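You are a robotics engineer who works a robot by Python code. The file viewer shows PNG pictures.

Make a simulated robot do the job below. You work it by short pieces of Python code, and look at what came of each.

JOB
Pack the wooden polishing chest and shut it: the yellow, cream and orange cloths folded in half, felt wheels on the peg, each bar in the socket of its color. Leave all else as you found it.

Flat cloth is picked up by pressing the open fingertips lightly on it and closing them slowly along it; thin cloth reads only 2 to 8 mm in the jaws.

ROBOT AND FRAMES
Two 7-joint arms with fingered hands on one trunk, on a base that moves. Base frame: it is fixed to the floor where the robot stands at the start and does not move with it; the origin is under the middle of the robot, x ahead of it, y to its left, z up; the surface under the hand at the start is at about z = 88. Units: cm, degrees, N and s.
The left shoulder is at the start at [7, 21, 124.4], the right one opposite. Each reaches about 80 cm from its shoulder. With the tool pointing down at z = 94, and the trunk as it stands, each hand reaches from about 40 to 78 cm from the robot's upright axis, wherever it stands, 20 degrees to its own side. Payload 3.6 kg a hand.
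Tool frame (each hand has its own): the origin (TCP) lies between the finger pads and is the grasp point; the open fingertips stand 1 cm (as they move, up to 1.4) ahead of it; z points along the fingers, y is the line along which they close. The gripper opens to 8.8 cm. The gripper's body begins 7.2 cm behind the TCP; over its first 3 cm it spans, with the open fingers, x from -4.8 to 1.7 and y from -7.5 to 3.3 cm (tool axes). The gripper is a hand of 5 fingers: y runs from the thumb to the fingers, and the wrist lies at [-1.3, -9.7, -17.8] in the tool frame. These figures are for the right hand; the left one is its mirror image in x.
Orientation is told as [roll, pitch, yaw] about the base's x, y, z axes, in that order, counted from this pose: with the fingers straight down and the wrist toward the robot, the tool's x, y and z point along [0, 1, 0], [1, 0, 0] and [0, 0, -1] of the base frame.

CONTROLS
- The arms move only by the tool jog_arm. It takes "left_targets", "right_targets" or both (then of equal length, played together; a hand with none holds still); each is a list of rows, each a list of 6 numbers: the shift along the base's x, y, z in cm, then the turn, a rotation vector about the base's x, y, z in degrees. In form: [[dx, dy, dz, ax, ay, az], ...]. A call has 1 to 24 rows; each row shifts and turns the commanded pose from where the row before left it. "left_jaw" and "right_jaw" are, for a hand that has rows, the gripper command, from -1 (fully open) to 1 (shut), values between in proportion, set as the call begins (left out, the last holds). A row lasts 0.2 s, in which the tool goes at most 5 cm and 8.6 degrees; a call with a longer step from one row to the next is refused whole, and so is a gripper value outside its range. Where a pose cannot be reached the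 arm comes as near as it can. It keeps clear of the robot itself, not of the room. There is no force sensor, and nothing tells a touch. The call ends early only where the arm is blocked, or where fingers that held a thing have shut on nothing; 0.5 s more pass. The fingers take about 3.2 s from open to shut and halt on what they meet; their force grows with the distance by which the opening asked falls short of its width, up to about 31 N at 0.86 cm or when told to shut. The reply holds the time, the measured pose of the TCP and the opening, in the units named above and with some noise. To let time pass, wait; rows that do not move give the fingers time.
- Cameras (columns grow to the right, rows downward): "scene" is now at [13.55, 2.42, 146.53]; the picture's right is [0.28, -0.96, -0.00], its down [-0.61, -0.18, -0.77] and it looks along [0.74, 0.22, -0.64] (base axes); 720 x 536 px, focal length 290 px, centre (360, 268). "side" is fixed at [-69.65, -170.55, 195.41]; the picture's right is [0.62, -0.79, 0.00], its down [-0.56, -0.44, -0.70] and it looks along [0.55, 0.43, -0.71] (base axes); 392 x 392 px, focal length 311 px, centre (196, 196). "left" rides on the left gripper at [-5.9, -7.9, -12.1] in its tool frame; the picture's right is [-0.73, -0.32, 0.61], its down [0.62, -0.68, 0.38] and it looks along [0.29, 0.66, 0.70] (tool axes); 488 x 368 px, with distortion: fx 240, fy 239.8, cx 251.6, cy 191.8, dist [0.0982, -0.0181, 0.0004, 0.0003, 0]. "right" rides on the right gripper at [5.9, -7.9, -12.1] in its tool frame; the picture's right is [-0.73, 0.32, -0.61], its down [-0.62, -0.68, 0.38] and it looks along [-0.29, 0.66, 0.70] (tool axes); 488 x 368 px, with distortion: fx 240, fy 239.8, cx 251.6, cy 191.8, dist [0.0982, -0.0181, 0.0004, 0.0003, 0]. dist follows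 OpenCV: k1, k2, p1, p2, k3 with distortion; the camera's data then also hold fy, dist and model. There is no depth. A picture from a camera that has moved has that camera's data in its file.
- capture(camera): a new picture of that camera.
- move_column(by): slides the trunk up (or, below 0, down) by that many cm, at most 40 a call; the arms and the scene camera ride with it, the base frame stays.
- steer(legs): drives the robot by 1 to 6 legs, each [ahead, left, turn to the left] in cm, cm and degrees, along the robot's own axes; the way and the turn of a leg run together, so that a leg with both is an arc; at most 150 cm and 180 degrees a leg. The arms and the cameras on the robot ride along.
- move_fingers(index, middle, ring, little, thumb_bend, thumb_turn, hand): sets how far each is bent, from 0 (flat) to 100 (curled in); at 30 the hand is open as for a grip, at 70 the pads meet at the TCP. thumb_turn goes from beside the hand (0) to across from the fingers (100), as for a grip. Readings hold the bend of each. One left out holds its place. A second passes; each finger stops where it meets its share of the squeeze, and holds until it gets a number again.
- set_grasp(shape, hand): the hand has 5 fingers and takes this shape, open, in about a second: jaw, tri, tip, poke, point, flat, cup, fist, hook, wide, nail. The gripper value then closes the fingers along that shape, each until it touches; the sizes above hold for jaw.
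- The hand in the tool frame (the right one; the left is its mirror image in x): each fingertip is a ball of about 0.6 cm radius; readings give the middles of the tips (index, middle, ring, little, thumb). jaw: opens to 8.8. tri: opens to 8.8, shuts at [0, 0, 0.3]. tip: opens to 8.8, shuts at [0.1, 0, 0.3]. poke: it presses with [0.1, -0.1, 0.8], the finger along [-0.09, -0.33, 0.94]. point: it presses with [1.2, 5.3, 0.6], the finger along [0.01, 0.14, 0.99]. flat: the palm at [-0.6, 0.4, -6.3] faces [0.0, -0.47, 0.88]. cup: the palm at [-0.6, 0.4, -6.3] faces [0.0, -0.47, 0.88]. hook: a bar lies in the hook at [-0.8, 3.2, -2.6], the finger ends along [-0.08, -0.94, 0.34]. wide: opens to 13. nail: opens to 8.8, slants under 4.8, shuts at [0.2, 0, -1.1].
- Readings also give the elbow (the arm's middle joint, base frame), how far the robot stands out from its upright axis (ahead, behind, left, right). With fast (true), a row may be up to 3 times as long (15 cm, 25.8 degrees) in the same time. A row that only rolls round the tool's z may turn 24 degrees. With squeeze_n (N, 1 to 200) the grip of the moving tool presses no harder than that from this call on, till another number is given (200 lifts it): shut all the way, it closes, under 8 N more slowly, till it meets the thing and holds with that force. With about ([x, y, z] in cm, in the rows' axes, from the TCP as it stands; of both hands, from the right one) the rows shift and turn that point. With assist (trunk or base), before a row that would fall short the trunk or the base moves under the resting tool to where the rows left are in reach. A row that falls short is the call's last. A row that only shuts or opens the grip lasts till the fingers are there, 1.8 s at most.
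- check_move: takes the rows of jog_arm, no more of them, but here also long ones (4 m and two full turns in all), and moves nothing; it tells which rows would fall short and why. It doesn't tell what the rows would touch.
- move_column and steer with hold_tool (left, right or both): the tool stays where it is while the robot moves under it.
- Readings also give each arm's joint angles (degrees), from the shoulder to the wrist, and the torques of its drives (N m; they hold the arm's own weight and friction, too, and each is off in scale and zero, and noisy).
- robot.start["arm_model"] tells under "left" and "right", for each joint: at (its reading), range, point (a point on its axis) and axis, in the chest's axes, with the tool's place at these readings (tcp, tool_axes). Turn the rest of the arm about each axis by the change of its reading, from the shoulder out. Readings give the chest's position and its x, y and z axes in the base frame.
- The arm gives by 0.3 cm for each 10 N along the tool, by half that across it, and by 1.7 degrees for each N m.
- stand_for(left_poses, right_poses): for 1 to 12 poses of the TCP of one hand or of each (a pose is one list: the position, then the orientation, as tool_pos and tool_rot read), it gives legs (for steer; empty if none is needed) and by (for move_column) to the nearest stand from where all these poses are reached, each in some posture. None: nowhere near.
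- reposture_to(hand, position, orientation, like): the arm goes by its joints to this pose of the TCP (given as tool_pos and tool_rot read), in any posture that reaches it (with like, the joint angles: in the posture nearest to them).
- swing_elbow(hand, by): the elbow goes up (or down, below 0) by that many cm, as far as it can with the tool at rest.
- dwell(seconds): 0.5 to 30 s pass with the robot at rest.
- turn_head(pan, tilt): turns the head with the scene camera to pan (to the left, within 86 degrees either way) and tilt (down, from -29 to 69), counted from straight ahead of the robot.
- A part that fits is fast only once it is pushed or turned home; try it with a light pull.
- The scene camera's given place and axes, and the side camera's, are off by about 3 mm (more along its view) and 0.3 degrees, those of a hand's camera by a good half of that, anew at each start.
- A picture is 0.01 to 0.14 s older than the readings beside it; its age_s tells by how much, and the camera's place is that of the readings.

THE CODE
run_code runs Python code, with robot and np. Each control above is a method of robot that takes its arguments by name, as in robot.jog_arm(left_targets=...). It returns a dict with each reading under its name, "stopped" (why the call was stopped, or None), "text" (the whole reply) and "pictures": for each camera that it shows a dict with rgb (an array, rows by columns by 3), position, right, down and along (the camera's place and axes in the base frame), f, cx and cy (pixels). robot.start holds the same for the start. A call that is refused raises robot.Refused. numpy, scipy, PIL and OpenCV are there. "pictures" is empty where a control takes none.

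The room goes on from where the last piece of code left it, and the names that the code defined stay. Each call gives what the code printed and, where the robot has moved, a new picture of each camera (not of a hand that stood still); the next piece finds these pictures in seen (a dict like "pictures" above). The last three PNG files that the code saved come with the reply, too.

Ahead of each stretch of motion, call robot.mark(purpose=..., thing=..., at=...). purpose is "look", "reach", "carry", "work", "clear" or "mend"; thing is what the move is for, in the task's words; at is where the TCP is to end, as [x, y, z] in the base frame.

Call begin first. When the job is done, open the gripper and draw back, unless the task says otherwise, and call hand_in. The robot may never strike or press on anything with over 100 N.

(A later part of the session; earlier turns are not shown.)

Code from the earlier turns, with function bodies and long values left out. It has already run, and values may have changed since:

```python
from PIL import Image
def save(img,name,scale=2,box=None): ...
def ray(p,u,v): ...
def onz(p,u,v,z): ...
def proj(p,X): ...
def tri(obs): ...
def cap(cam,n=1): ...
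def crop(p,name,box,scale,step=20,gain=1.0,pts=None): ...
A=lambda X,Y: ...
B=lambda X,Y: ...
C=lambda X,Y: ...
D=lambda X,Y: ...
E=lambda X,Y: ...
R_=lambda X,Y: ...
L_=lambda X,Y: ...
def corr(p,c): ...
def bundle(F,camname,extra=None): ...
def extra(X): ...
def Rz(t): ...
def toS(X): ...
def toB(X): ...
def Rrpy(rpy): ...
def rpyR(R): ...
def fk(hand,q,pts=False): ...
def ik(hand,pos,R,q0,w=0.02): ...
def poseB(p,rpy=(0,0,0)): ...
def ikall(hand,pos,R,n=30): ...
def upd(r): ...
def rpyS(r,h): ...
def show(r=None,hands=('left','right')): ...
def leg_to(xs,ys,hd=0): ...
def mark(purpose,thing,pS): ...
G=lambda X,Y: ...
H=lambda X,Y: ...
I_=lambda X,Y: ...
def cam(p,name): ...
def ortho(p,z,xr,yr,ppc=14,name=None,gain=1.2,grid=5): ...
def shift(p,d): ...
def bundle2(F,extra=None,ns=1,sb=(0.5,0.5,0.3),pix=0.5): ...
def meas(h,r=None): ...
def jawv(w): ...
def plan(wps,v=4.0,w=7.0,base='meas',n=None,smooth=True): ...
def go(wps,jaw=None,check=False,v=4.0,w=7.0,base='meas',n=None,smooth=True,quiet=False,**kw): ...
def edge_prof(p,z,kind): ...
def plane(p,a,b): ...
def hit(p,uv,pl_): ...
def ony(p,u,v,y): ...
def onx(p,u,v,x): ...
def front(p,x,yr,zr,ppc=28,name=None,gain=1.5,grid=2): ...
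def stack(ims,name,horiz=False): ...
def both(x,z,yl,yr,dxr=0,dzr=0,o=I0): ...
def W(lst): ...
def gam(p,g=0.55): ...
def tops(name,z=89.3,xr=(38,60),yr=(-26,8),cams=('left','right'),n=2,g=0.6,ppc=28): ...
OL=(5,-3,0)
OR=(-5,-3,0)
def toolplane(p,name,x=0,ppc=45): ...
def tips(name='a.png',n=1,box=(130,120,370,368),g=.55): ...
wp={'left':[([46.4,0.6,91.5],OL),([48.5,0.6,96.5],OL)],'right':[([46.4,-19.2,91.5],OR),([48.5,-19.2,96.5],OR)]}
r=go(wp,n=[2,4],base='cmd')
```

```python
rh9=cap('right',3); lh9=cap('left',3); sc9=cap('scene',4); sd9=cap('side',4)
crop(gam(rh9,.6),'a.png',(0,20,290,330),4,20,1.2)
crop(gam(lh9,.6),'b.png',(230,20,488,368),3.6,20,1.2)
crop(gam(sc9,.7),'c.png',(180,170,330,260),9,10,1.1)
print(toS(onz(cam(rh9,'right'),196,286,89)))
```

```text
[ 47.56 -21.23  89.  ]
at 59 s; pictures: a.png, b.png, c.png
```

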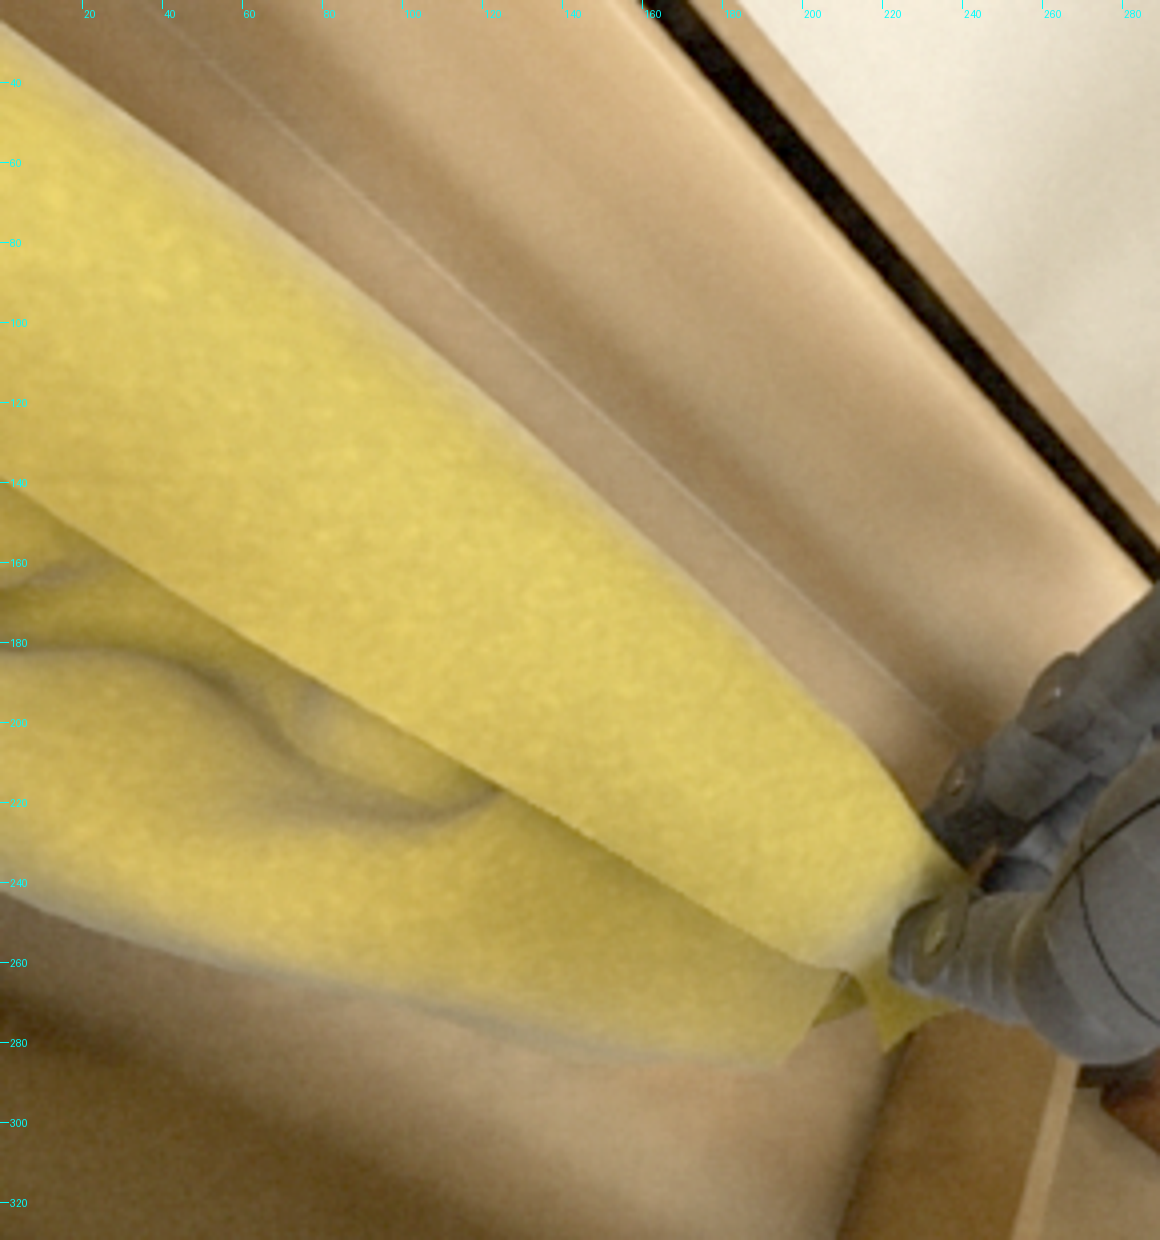

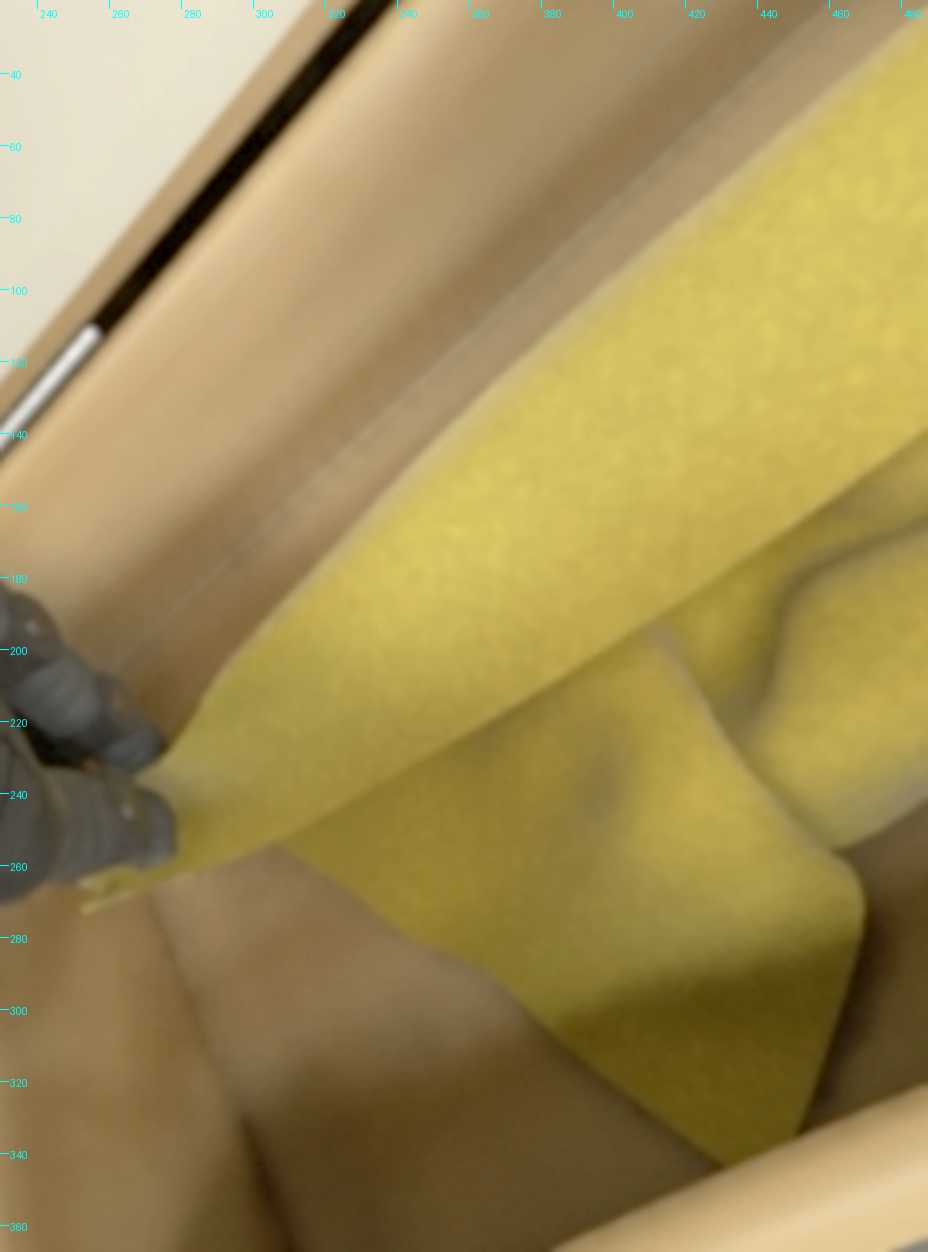

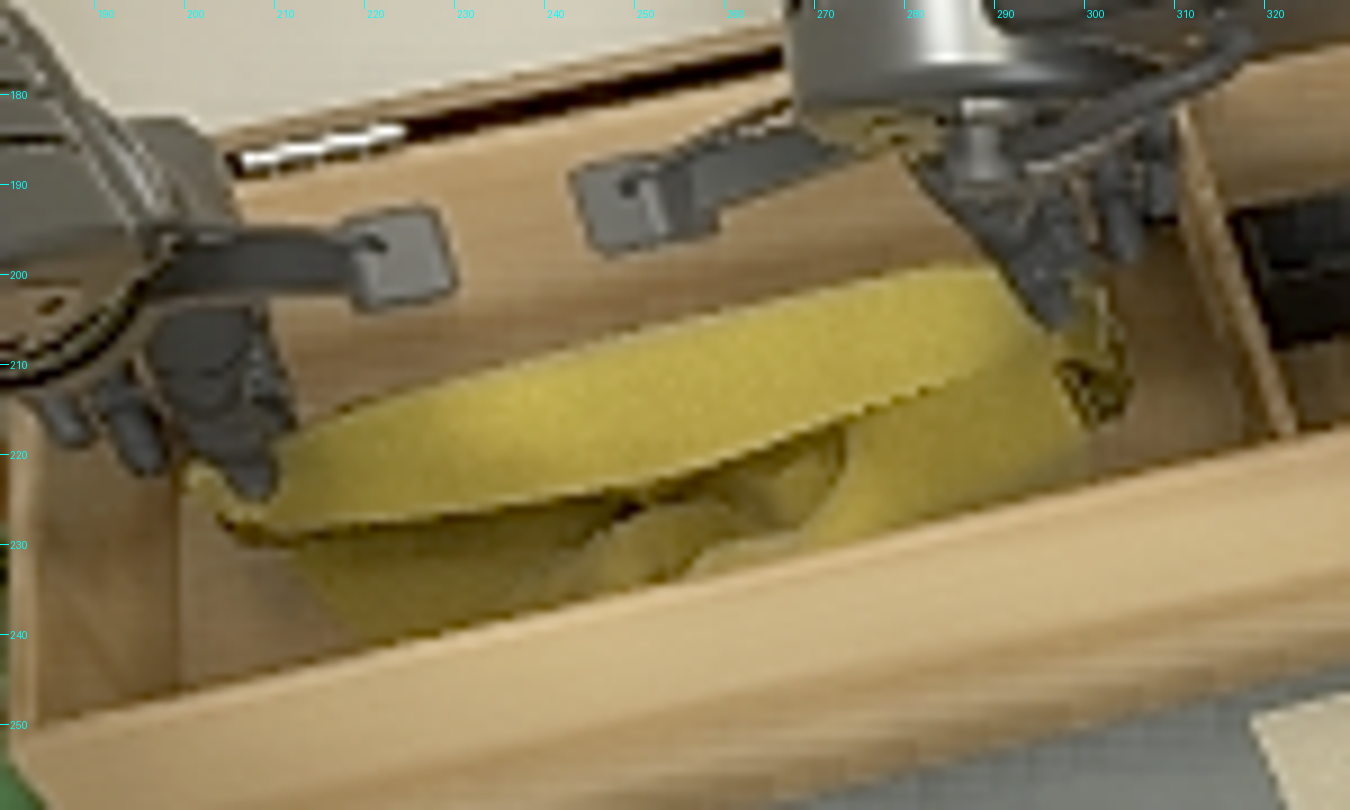

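```python
r=upd(robot.move_fingers(index=58,hand='right')); show(r,['right'])
print(r['right_fingertips'])
rh9=cap('right',2); sc9=cap('scene',3)
crop(gam(rh9,.6),'a.png',(0,60,290,368),3.5,20,1.2)
crop(gam(sc9,.7),'c.png',(180,170,330,260),8,10,1.1)
```

```text
t 60.2 stopped None base S [-17.26 -15.15] 0.22 chest z 124.18
  right S [ 48.59 -19.16  96.48] [-4.8  -3.1   0.02] w 0.0 q [93.8, 12.1, -116.6, 72.0, -122.5, 54.8, -102.2]
     bend [63.0, 71.0, 72.0, 72.0, 69.0, 100.0] tq [14.38, 0.52, 5.2, -1.24, -0.38, -0.02, 0.01]
[[0.46, 0.69, 0.53], [-0.95, -0.09, 0.4], [-2.25, -0.1, 0.12], [-3.62, 0.09, -1.04], [0.07, -0.69, 0.22]]
at 61 s; pictures: scene, side, a.png, c.png
```

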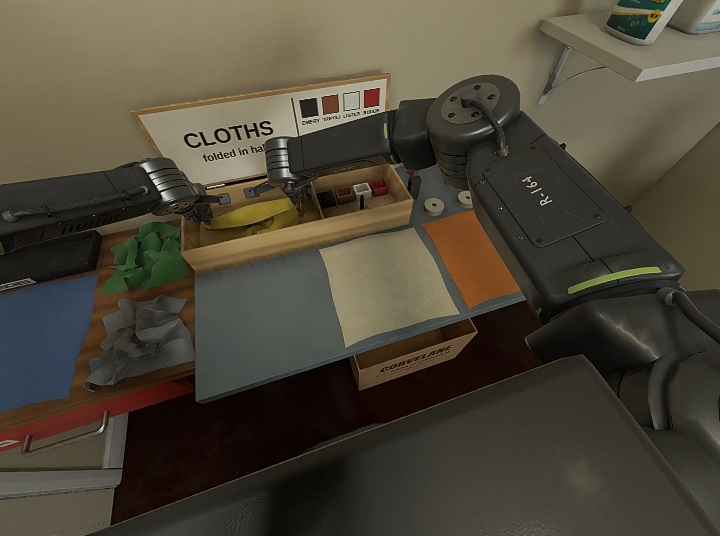

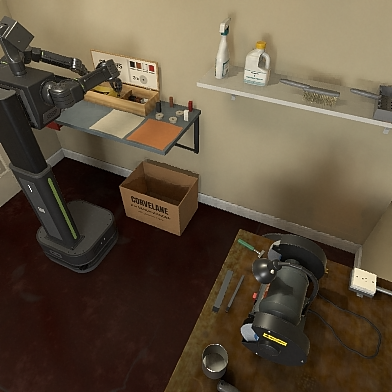

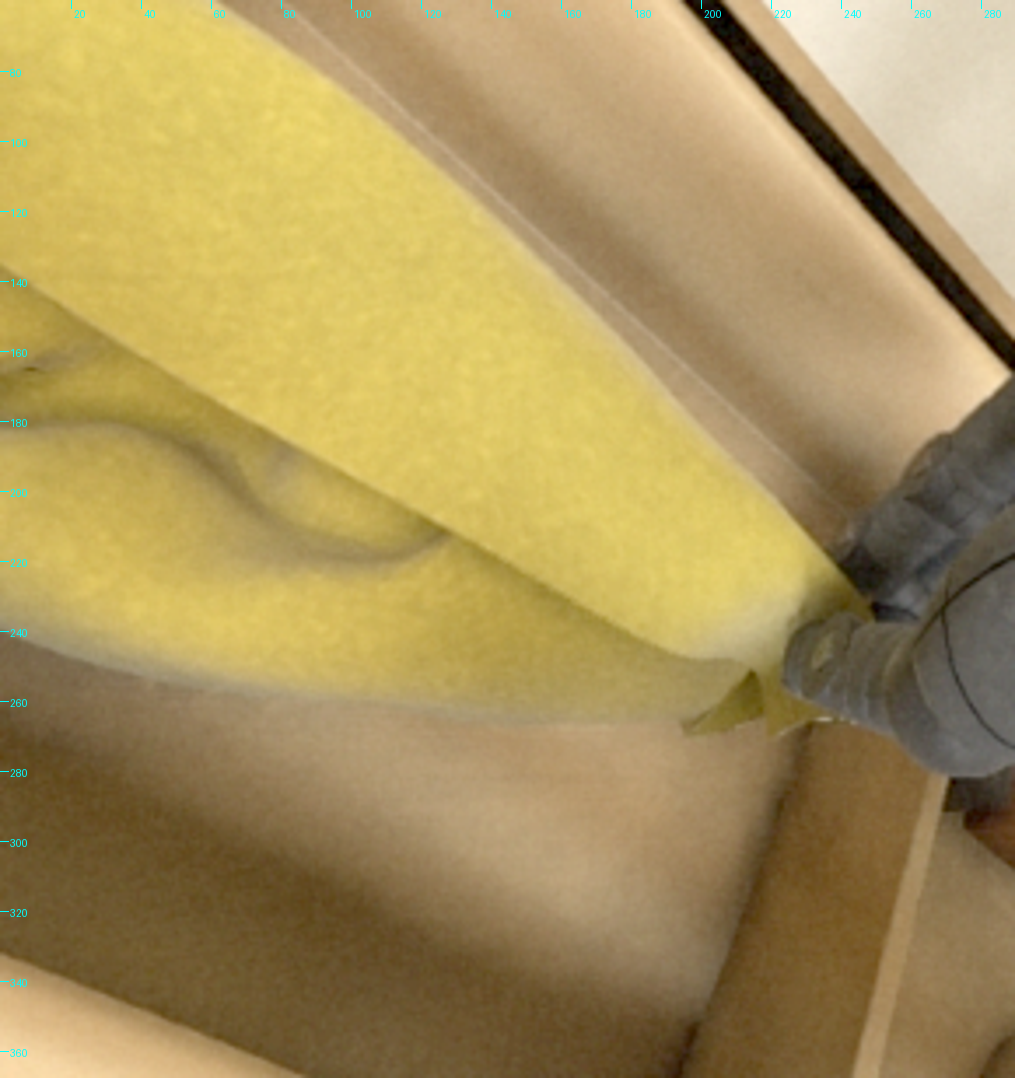

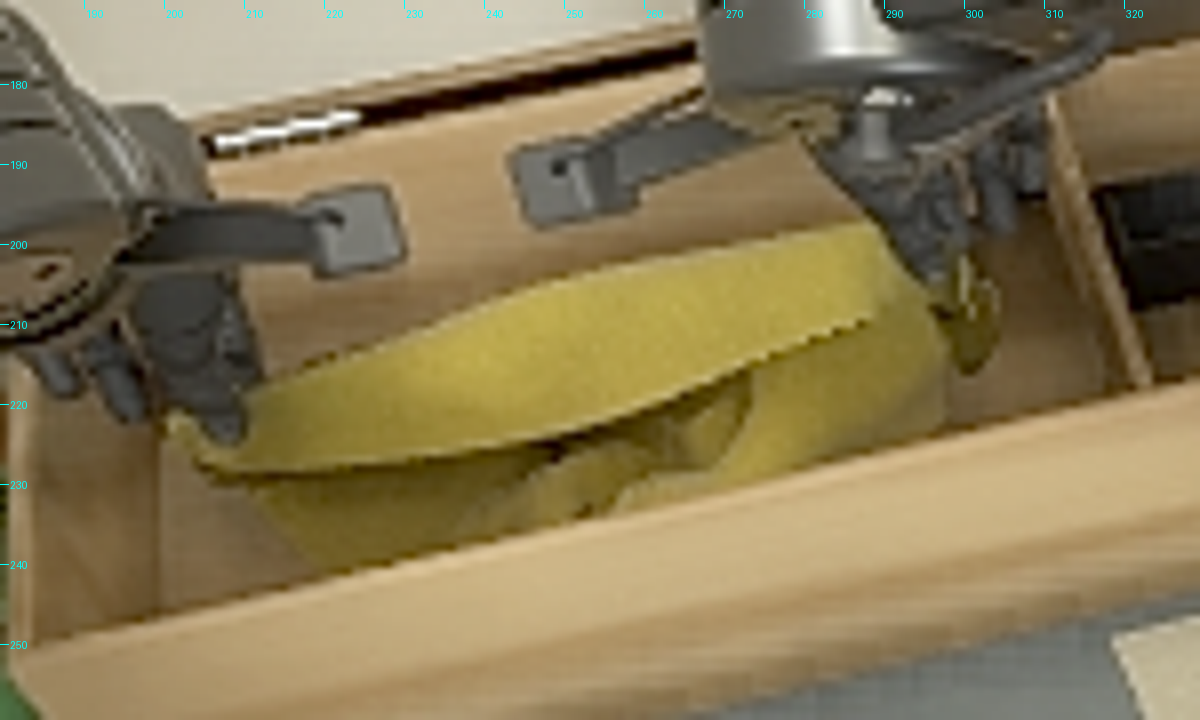

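```python
mark('mend','yellow cloth',[49,-19.2,103])
wp={'left':[([49,0.6,103],OL)],'right':[([49,-19.2,103],OR)]}
r=go(wp,v=1.5)
print(r['left_fingertips'],r['right_fingertips'])
rh9=cap('right',2); sc9=cap('scene',3)
crop(gam(rh9,.6),'a.png',(0,60,290,368),3.5,20,1.2)
crop(gam(sc9,.7),'c.png',(180,160,330,260),8,10,1.1)
```

```text
t 62.4 stopped None base S [-17.26 -15.15] 0.22 chest z 124.36
  left S [ 49.01   0.64 102.95] [ 5.1  -3.   -0.18] w 0.0 q [101.6, 30.2, -115.5, 82.6, 62.1, -53.5, 65.9]
     bend [69.0, 71.0, 72.0, 72.0, 70.0, 100.0] tq [10.87, -0.2, 4.55, -1.54, -0.34, 0.01, -0.09]
  right S [ 48.99 -19.21 102.96] [-4.8  -3.    0.02] w 0.0 q [99.8, 13.6, -113.6, 73.9, -116.4, 58.6, -107.5]
     bend [63.0, 71.0, 72.0, 72.0, 69.0, 100.0] tq [14.94, 0.96, 5.67, -1.86, -0.33, -0.04, -0.02]
[[-0.6, 0.31, 0.41], [0.9, 0.16, 0.38], [2.27, -0.19, 0.04], [3.6, 0.08, -0.94], [0.0, -0.82, 0.37]] [[0.37, 0.66, 0.44], [-0.95, -0.09, 0.4], [-2.25, -0.1, 0.12], [-3.62, 0.09, -1.04], [0.07, -0.69, 0.22]]
at 63 s; pictures: scene, right, left, side, a.png, c.png
```

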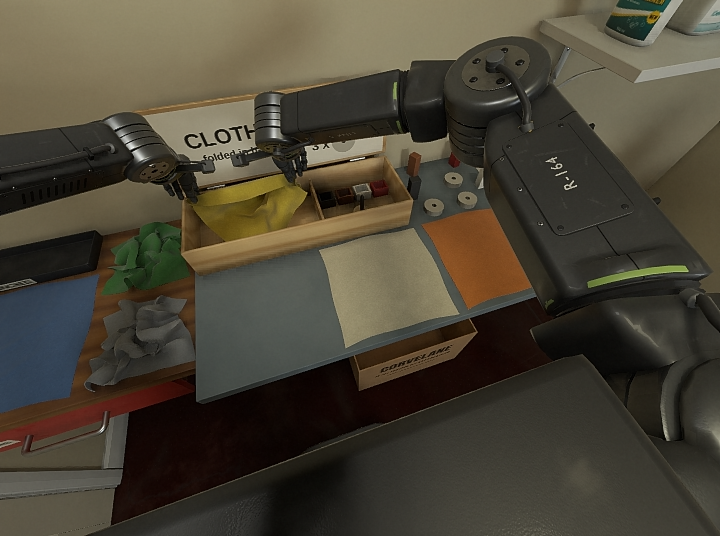

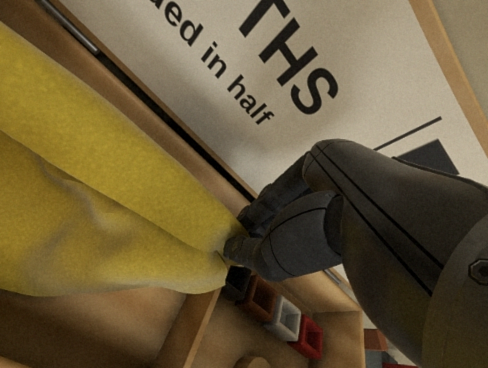

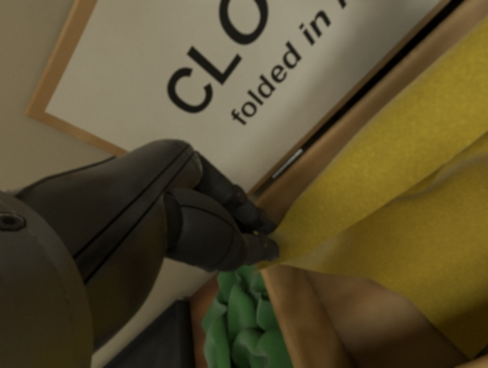

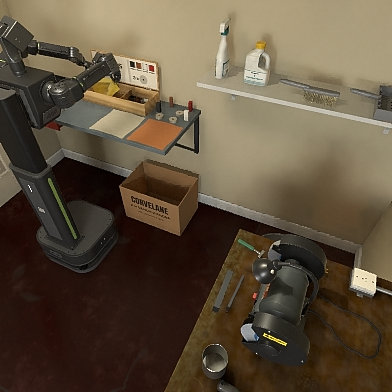

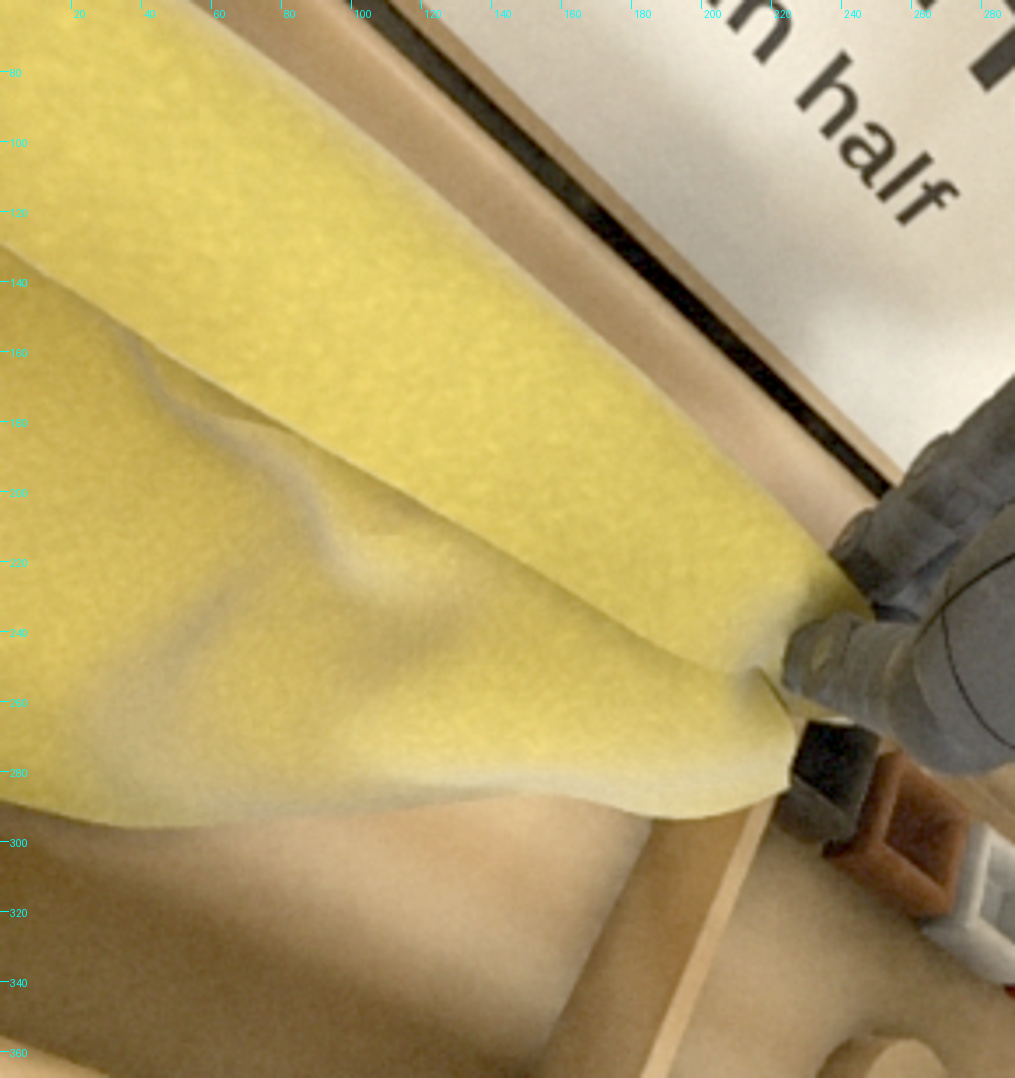

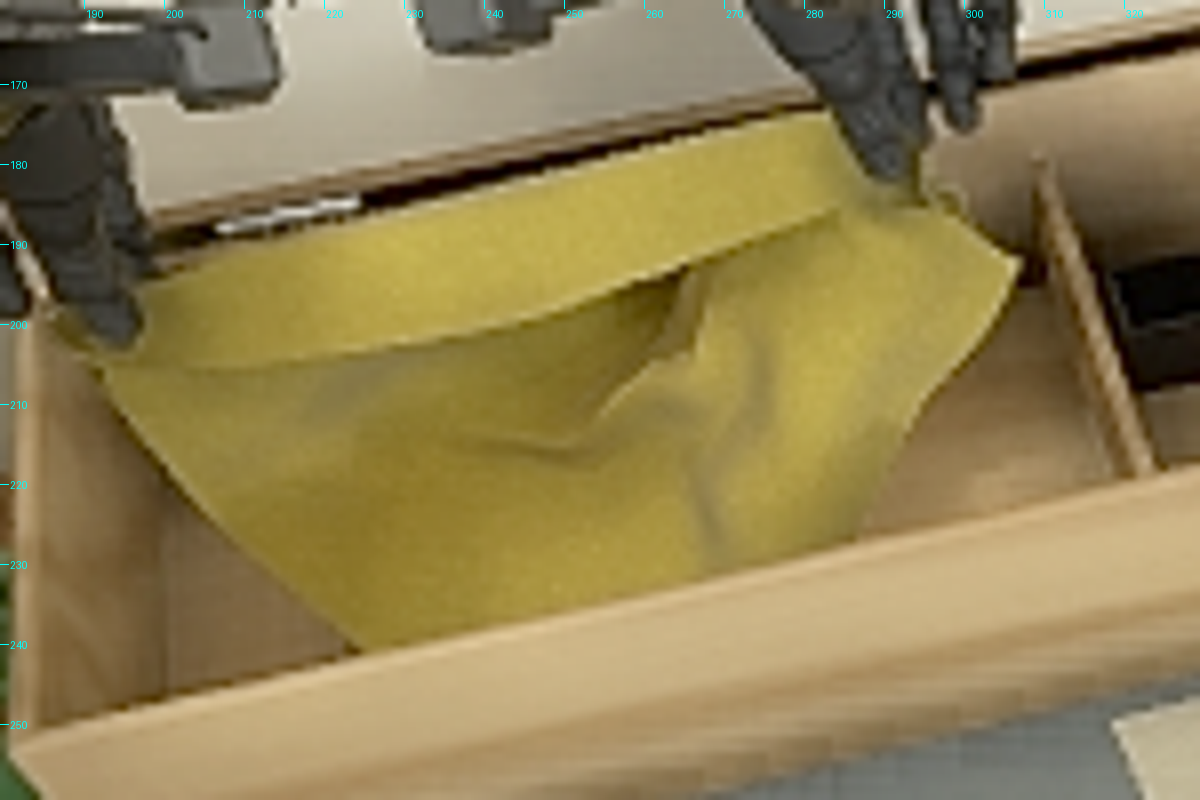

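```python
mark('mend','yellow cloth',[49,-20.4,103])
r=go({'right':[([49,-20.4,103],OR)]},v=0.4)
print(r['left_fingertips'],r['right_fingertips'])
a,b=tips('a.png',2,(170,170,330,330),.6)
sc9=cap('scene',3)
crop(gam(sc9,.7),'c.png',(180,160,330,260),8,10,1.1)
```

```text
t 63.6 stopped None base S [-17.26 -15.15] 0.22 chest z 124.36
  right S [ 48.99 -20.34 102.97] [-5.3  -2.8   0.12] w 0.0 q [100.1, 15.1, -113.9, 74.9, -116.4, 58.6, -108.2]
     bend [63.0, 71.0, 72.0, 72.0, 69.0, 100.0] tq [14.66, 2.01, 5.15, -2.12, -0.47, 0.14, -0.04]
[[-0.6, 0.31, 0.41], [0.9, 0.16, 0.38], [2.27, -0.19, 0.04], [3.6, 0.08, -0.94], [0.0, -0.82, 0.37]] [[0.38, 0.78, 0.47], [-0.95, -0.09, 0.4], [-2.25, -0.1, 0.12], [-3.62, 0.09, -1.04], [0.18, -0.58, 0.2]]
at 64 s; pictures: scene, right, side, a.png, c.png
```

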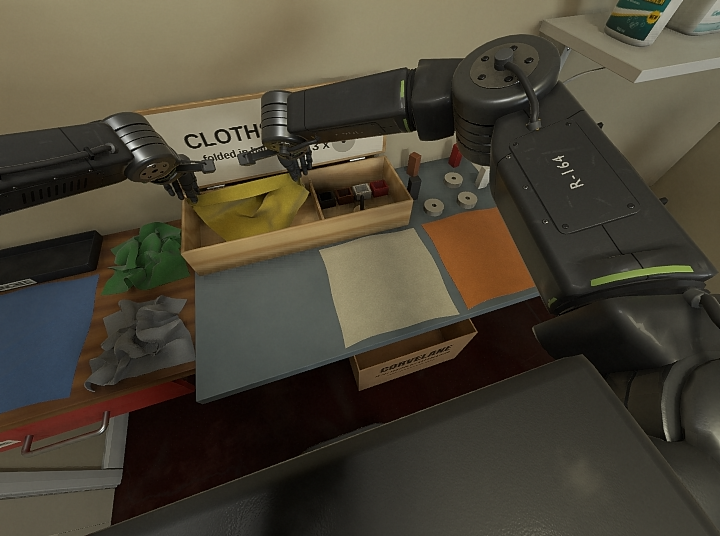

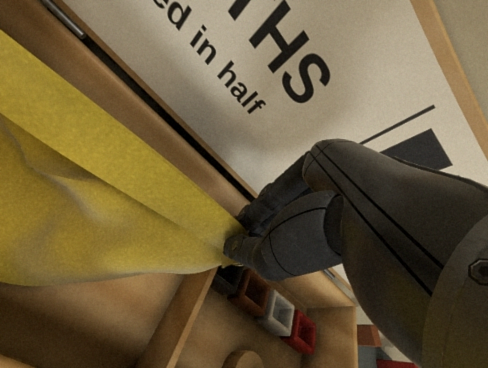

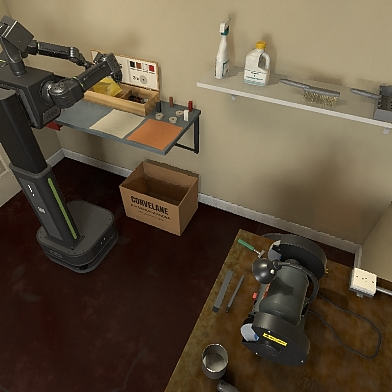

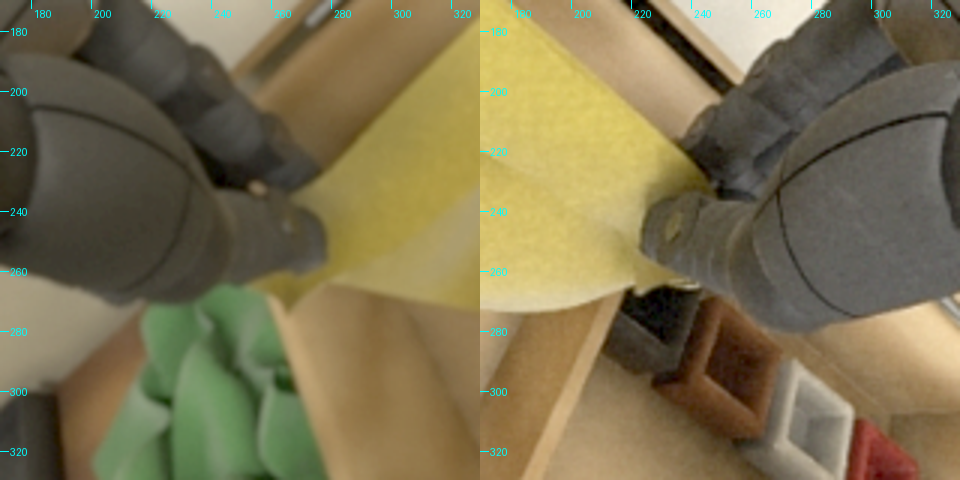

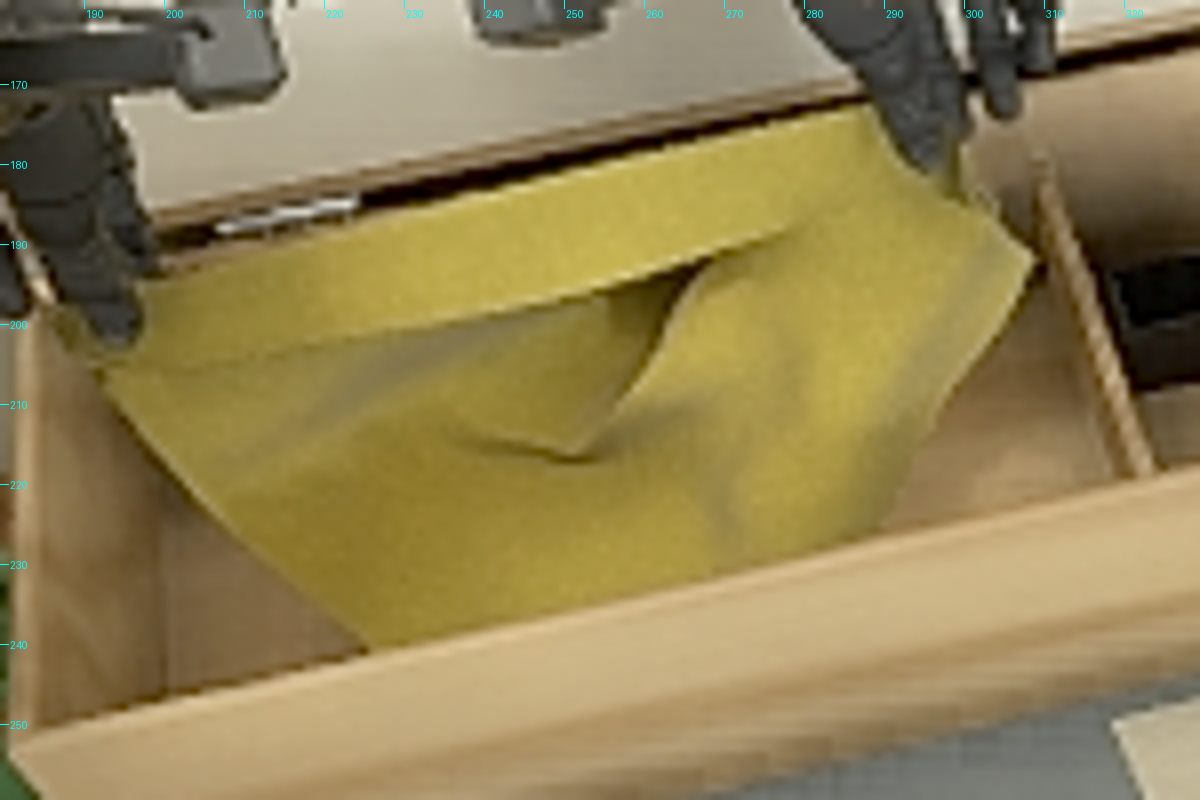

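```python
r=go({'right':[([49,-21.0,103],OR)]},v=0.3,base='cmd')
print(r['left_fingertips'],r['right_fingertips']); show(r,['left'])
a,b=tips('a.png',2,(170,170,330,330),.6)
sc9=cap('scene',3)
crop(gam(sc9,.7),'c.png',(180,160,330,260),8,10,1.1)
```

```text
t 64.8 stopped None base S [-17.26 -15.15] 0.22 chest z 124.36
  right S [ 48.96 -20.94 103.03] [-5.3  -2.9   0.02] w 0.0 q [100.3, 16.1, -114.0, 75.7, -116.5, 58.4, -108.3]
     bend [62.0, 71.0, 72.0, 72.0, 69.0, 100.0] tq [14.98, 3.41, 4.31, -2.21, -0.67, 0.56, -0.13]
[[-0.6, 0.31, 0.41], [0.9, 0.16, 0.38], [2.27, -0.19, 0.04], [3.6, 0.08, -0.94], [0.0, -0.82, 0.37]] [[0.38, 0.78, 0.47], [-0.95, -0.09, 0.4], [-2.25, -0.1, 0.12], [-3.62, 0.09, -1.04], [0.4, -0.53, 0.21]]
t 64.8 stopped None base S [-17.26 -15.15] 0.22 chest z 124.36
  left S [ 49.03   0.5  102.98] [ 5.   -3.   -0.18] w 0.0 q [101.6, 30.1, -115.4, 82.6, 62.1, -53.6, 65.9]
     bend [69.0, 71.0, 72.0, 72.0, 70.0, 100.0] tq [10.6, 1.13, 3.37, -2.53, -0.71, -0.53, -0.25]
at 65 s; pictures: scene, right, side, a.png, c.png
```

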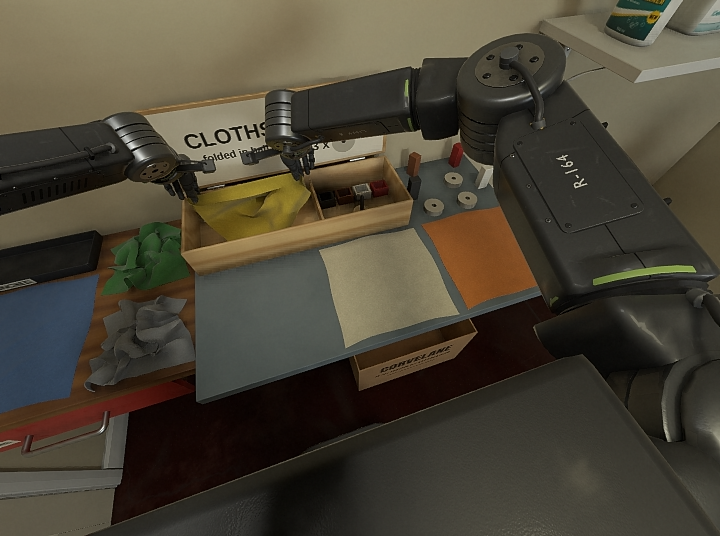

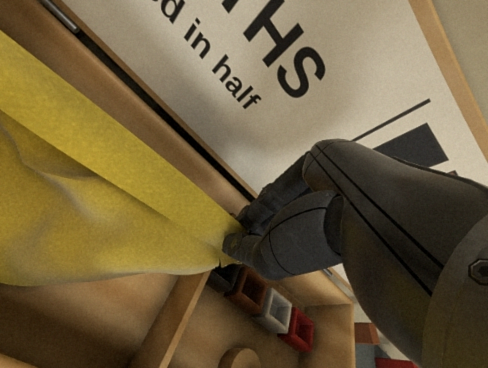

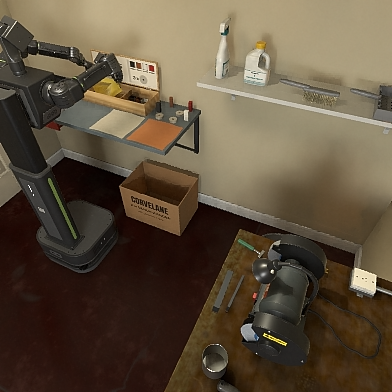

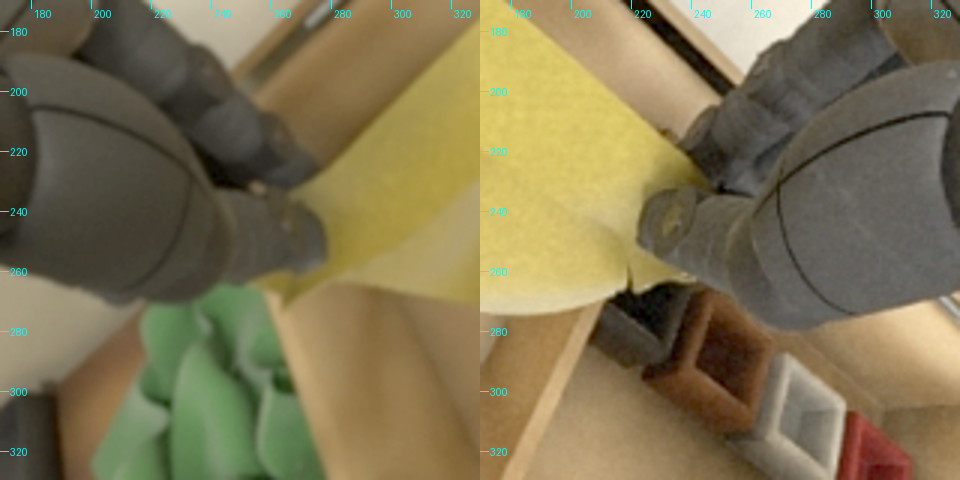

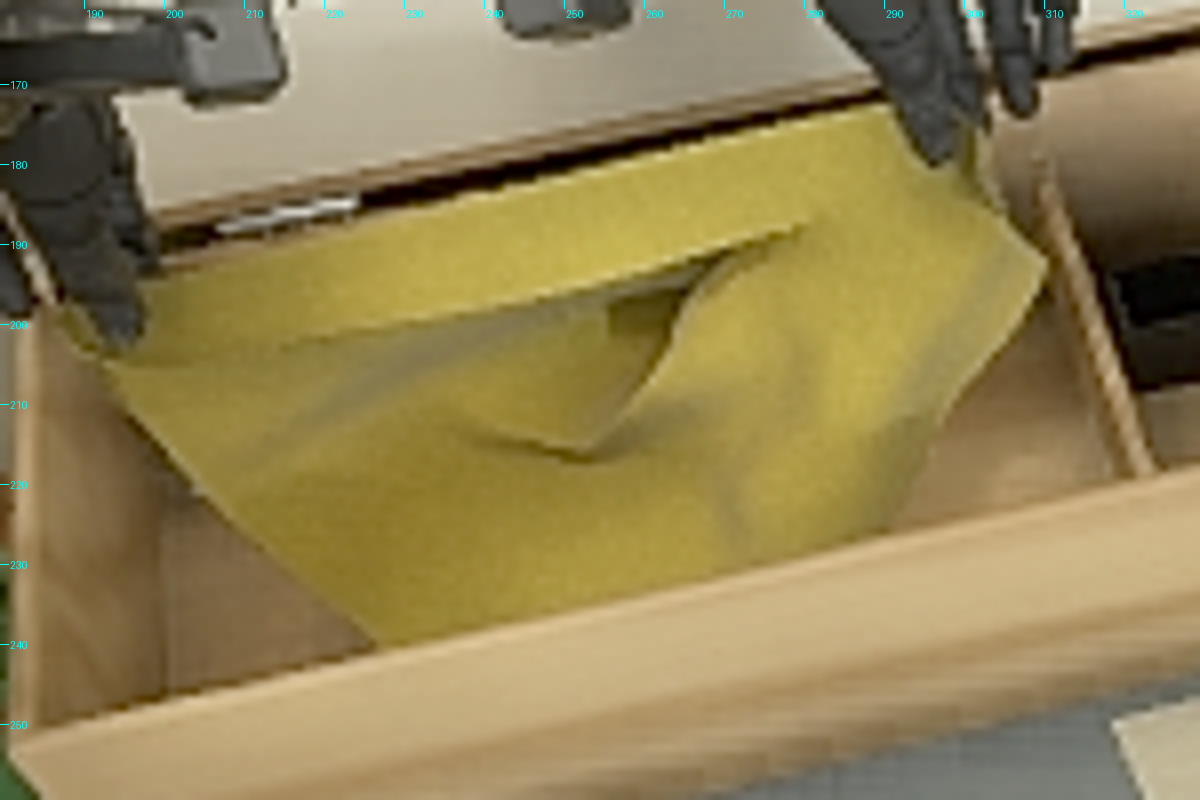

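```python
r=go({'right':[([49,-21.5,103],OR)]},v=0.25,base='cmd')
print(r['left_fingertips'],r['right_fingertips']); show(r,['left'])
a,b=tips('a.png',2,(170,170,330,330),.6)
sc9=cap('scene',3)
crop(gam(sc9,.7),'c.png',(180,160,330,260),8,10,1.1)
```

```text
t 65.5 stopped None base S [-17.26 -15.15] 0.22 chest z 124.36
  right S [ 48.99 -21.35 103.01] [-5.3  -2.9   0.12] w 0.0 q [100.3, 16.7, -114.1, 76.1, -116.6, 58.1, -108.5]
     bend [62.0, 72.0, 72.0, 72.0, 71.0, 99.0] tq [14.85, 4.36, 3.98, -2.84, -0.7, 0.88, -0.17]
[[-0.6, 0.31, 0.41], [0.9, 0.16, 0.38], [2.27, -0.19, 0.04], [3.6, 0.08, -0.94], [0.0, -0.82, 0.37]] [[0.41, 0.9, 0.5], [-0.9, -0.09, 0.39], [-2.25, -0.1, 0.12], [-3.62, 0.09, -1.04], [0.48, -0.49, 0.21]]
t 65.5 stopped None base S [-17.26 -15.15] 0.22 chest z 124.36
  left S [ 49.03   0.44 103.  ] [ 5.   -3.1  -0.28] w 0.0 q [101.6, 30.1, -115.4, 82.6, 62.1, -53.6, 66.0]
     bend [68.0, 71.0, 72.0, 72.0, 70.0, 100.0] tq [10.53, 2.03, 3.08, -2.92, -0.83, -0.79, -0.32]
at 65 s; pictures: scene, right, side, a.png, c.png
```

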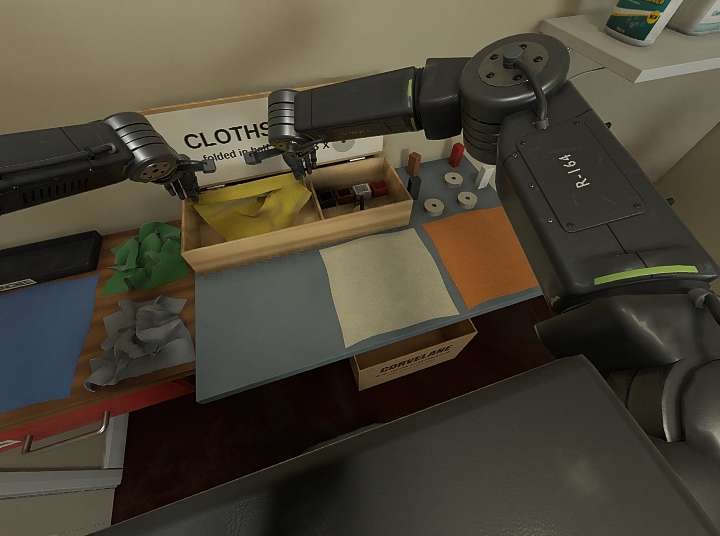

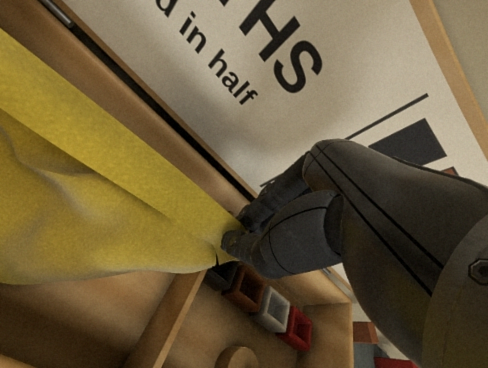

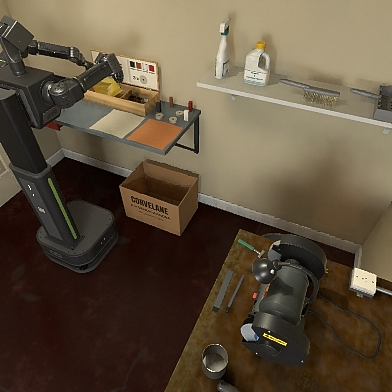

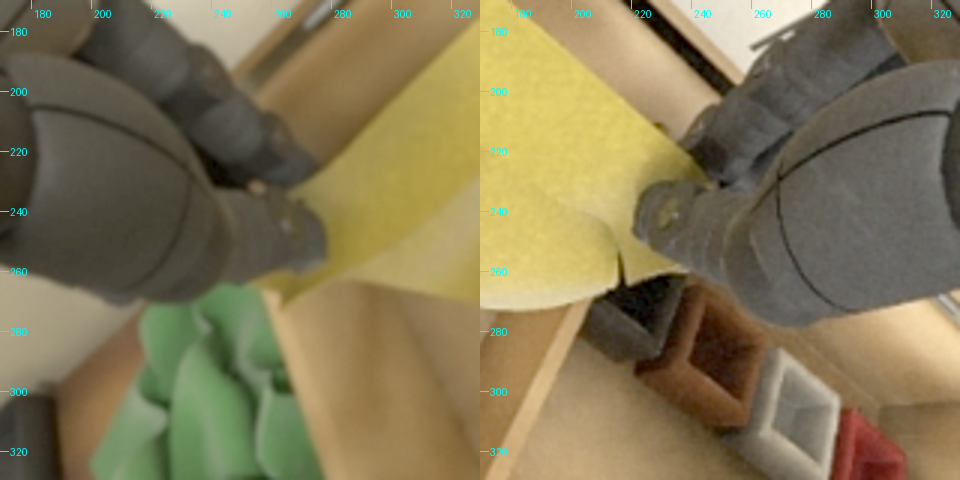

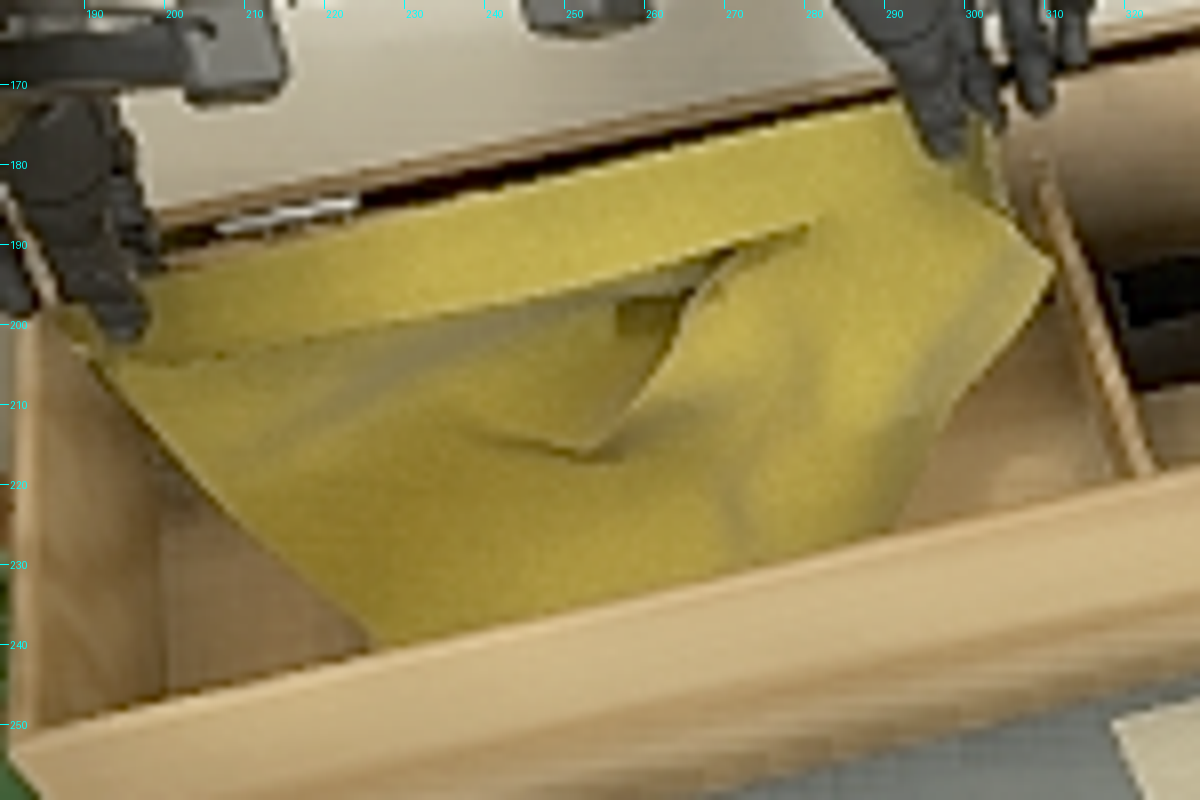

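```python
r=go({'right':[([49,-20.0,103],OR)]},v=0.75,base='cmd',quiet=True)
r=upd(robot.move_fingers(index=45,hand='right')); show(r,['right'])
print(r['left_fingertips'],r['right_fingertips'])
a,b=tips('a.png',2,(170,170,330,330),.6)
sc9=cap('scene',3)
crop(gam(sc9,.7),'c.png',(180,160,330,260),8,10,1.1)
```

```text
t 68.1 stopped None base S [-17.26 -15.15] 0.22 chest z 124.36
  right S [ 48.99 -19.97 102.97] [-5.3  -2.9   0.02] w 1.01 q [100.0, 14.5, -113.7, 74.5, -116.4, 58.8, -108.1]
     bend [53.0, 72.0, 72.0, 72.0, 72.0, 100.0] tq [14.48, 0.73, 5.41, -1.48, -0.4, -0.07, 0.01]
[[-0.6, 0.31, 0.41], [0.9, 0.16, 0.38], [2.27, -0.19, 0.04], [3.6, 0.08, -0.94], [0.0, -0.82, 0.37]] [[0.51, 2.26, 0.58], [-0.9, -0.09, 0.39], [-2.25, -0.1, 0.12], [-3.62, 0.09, -1.04], [0.42, -0.21, 0.13]]
at 68 s; pictures: scene, right, side, a.png, c.png
```

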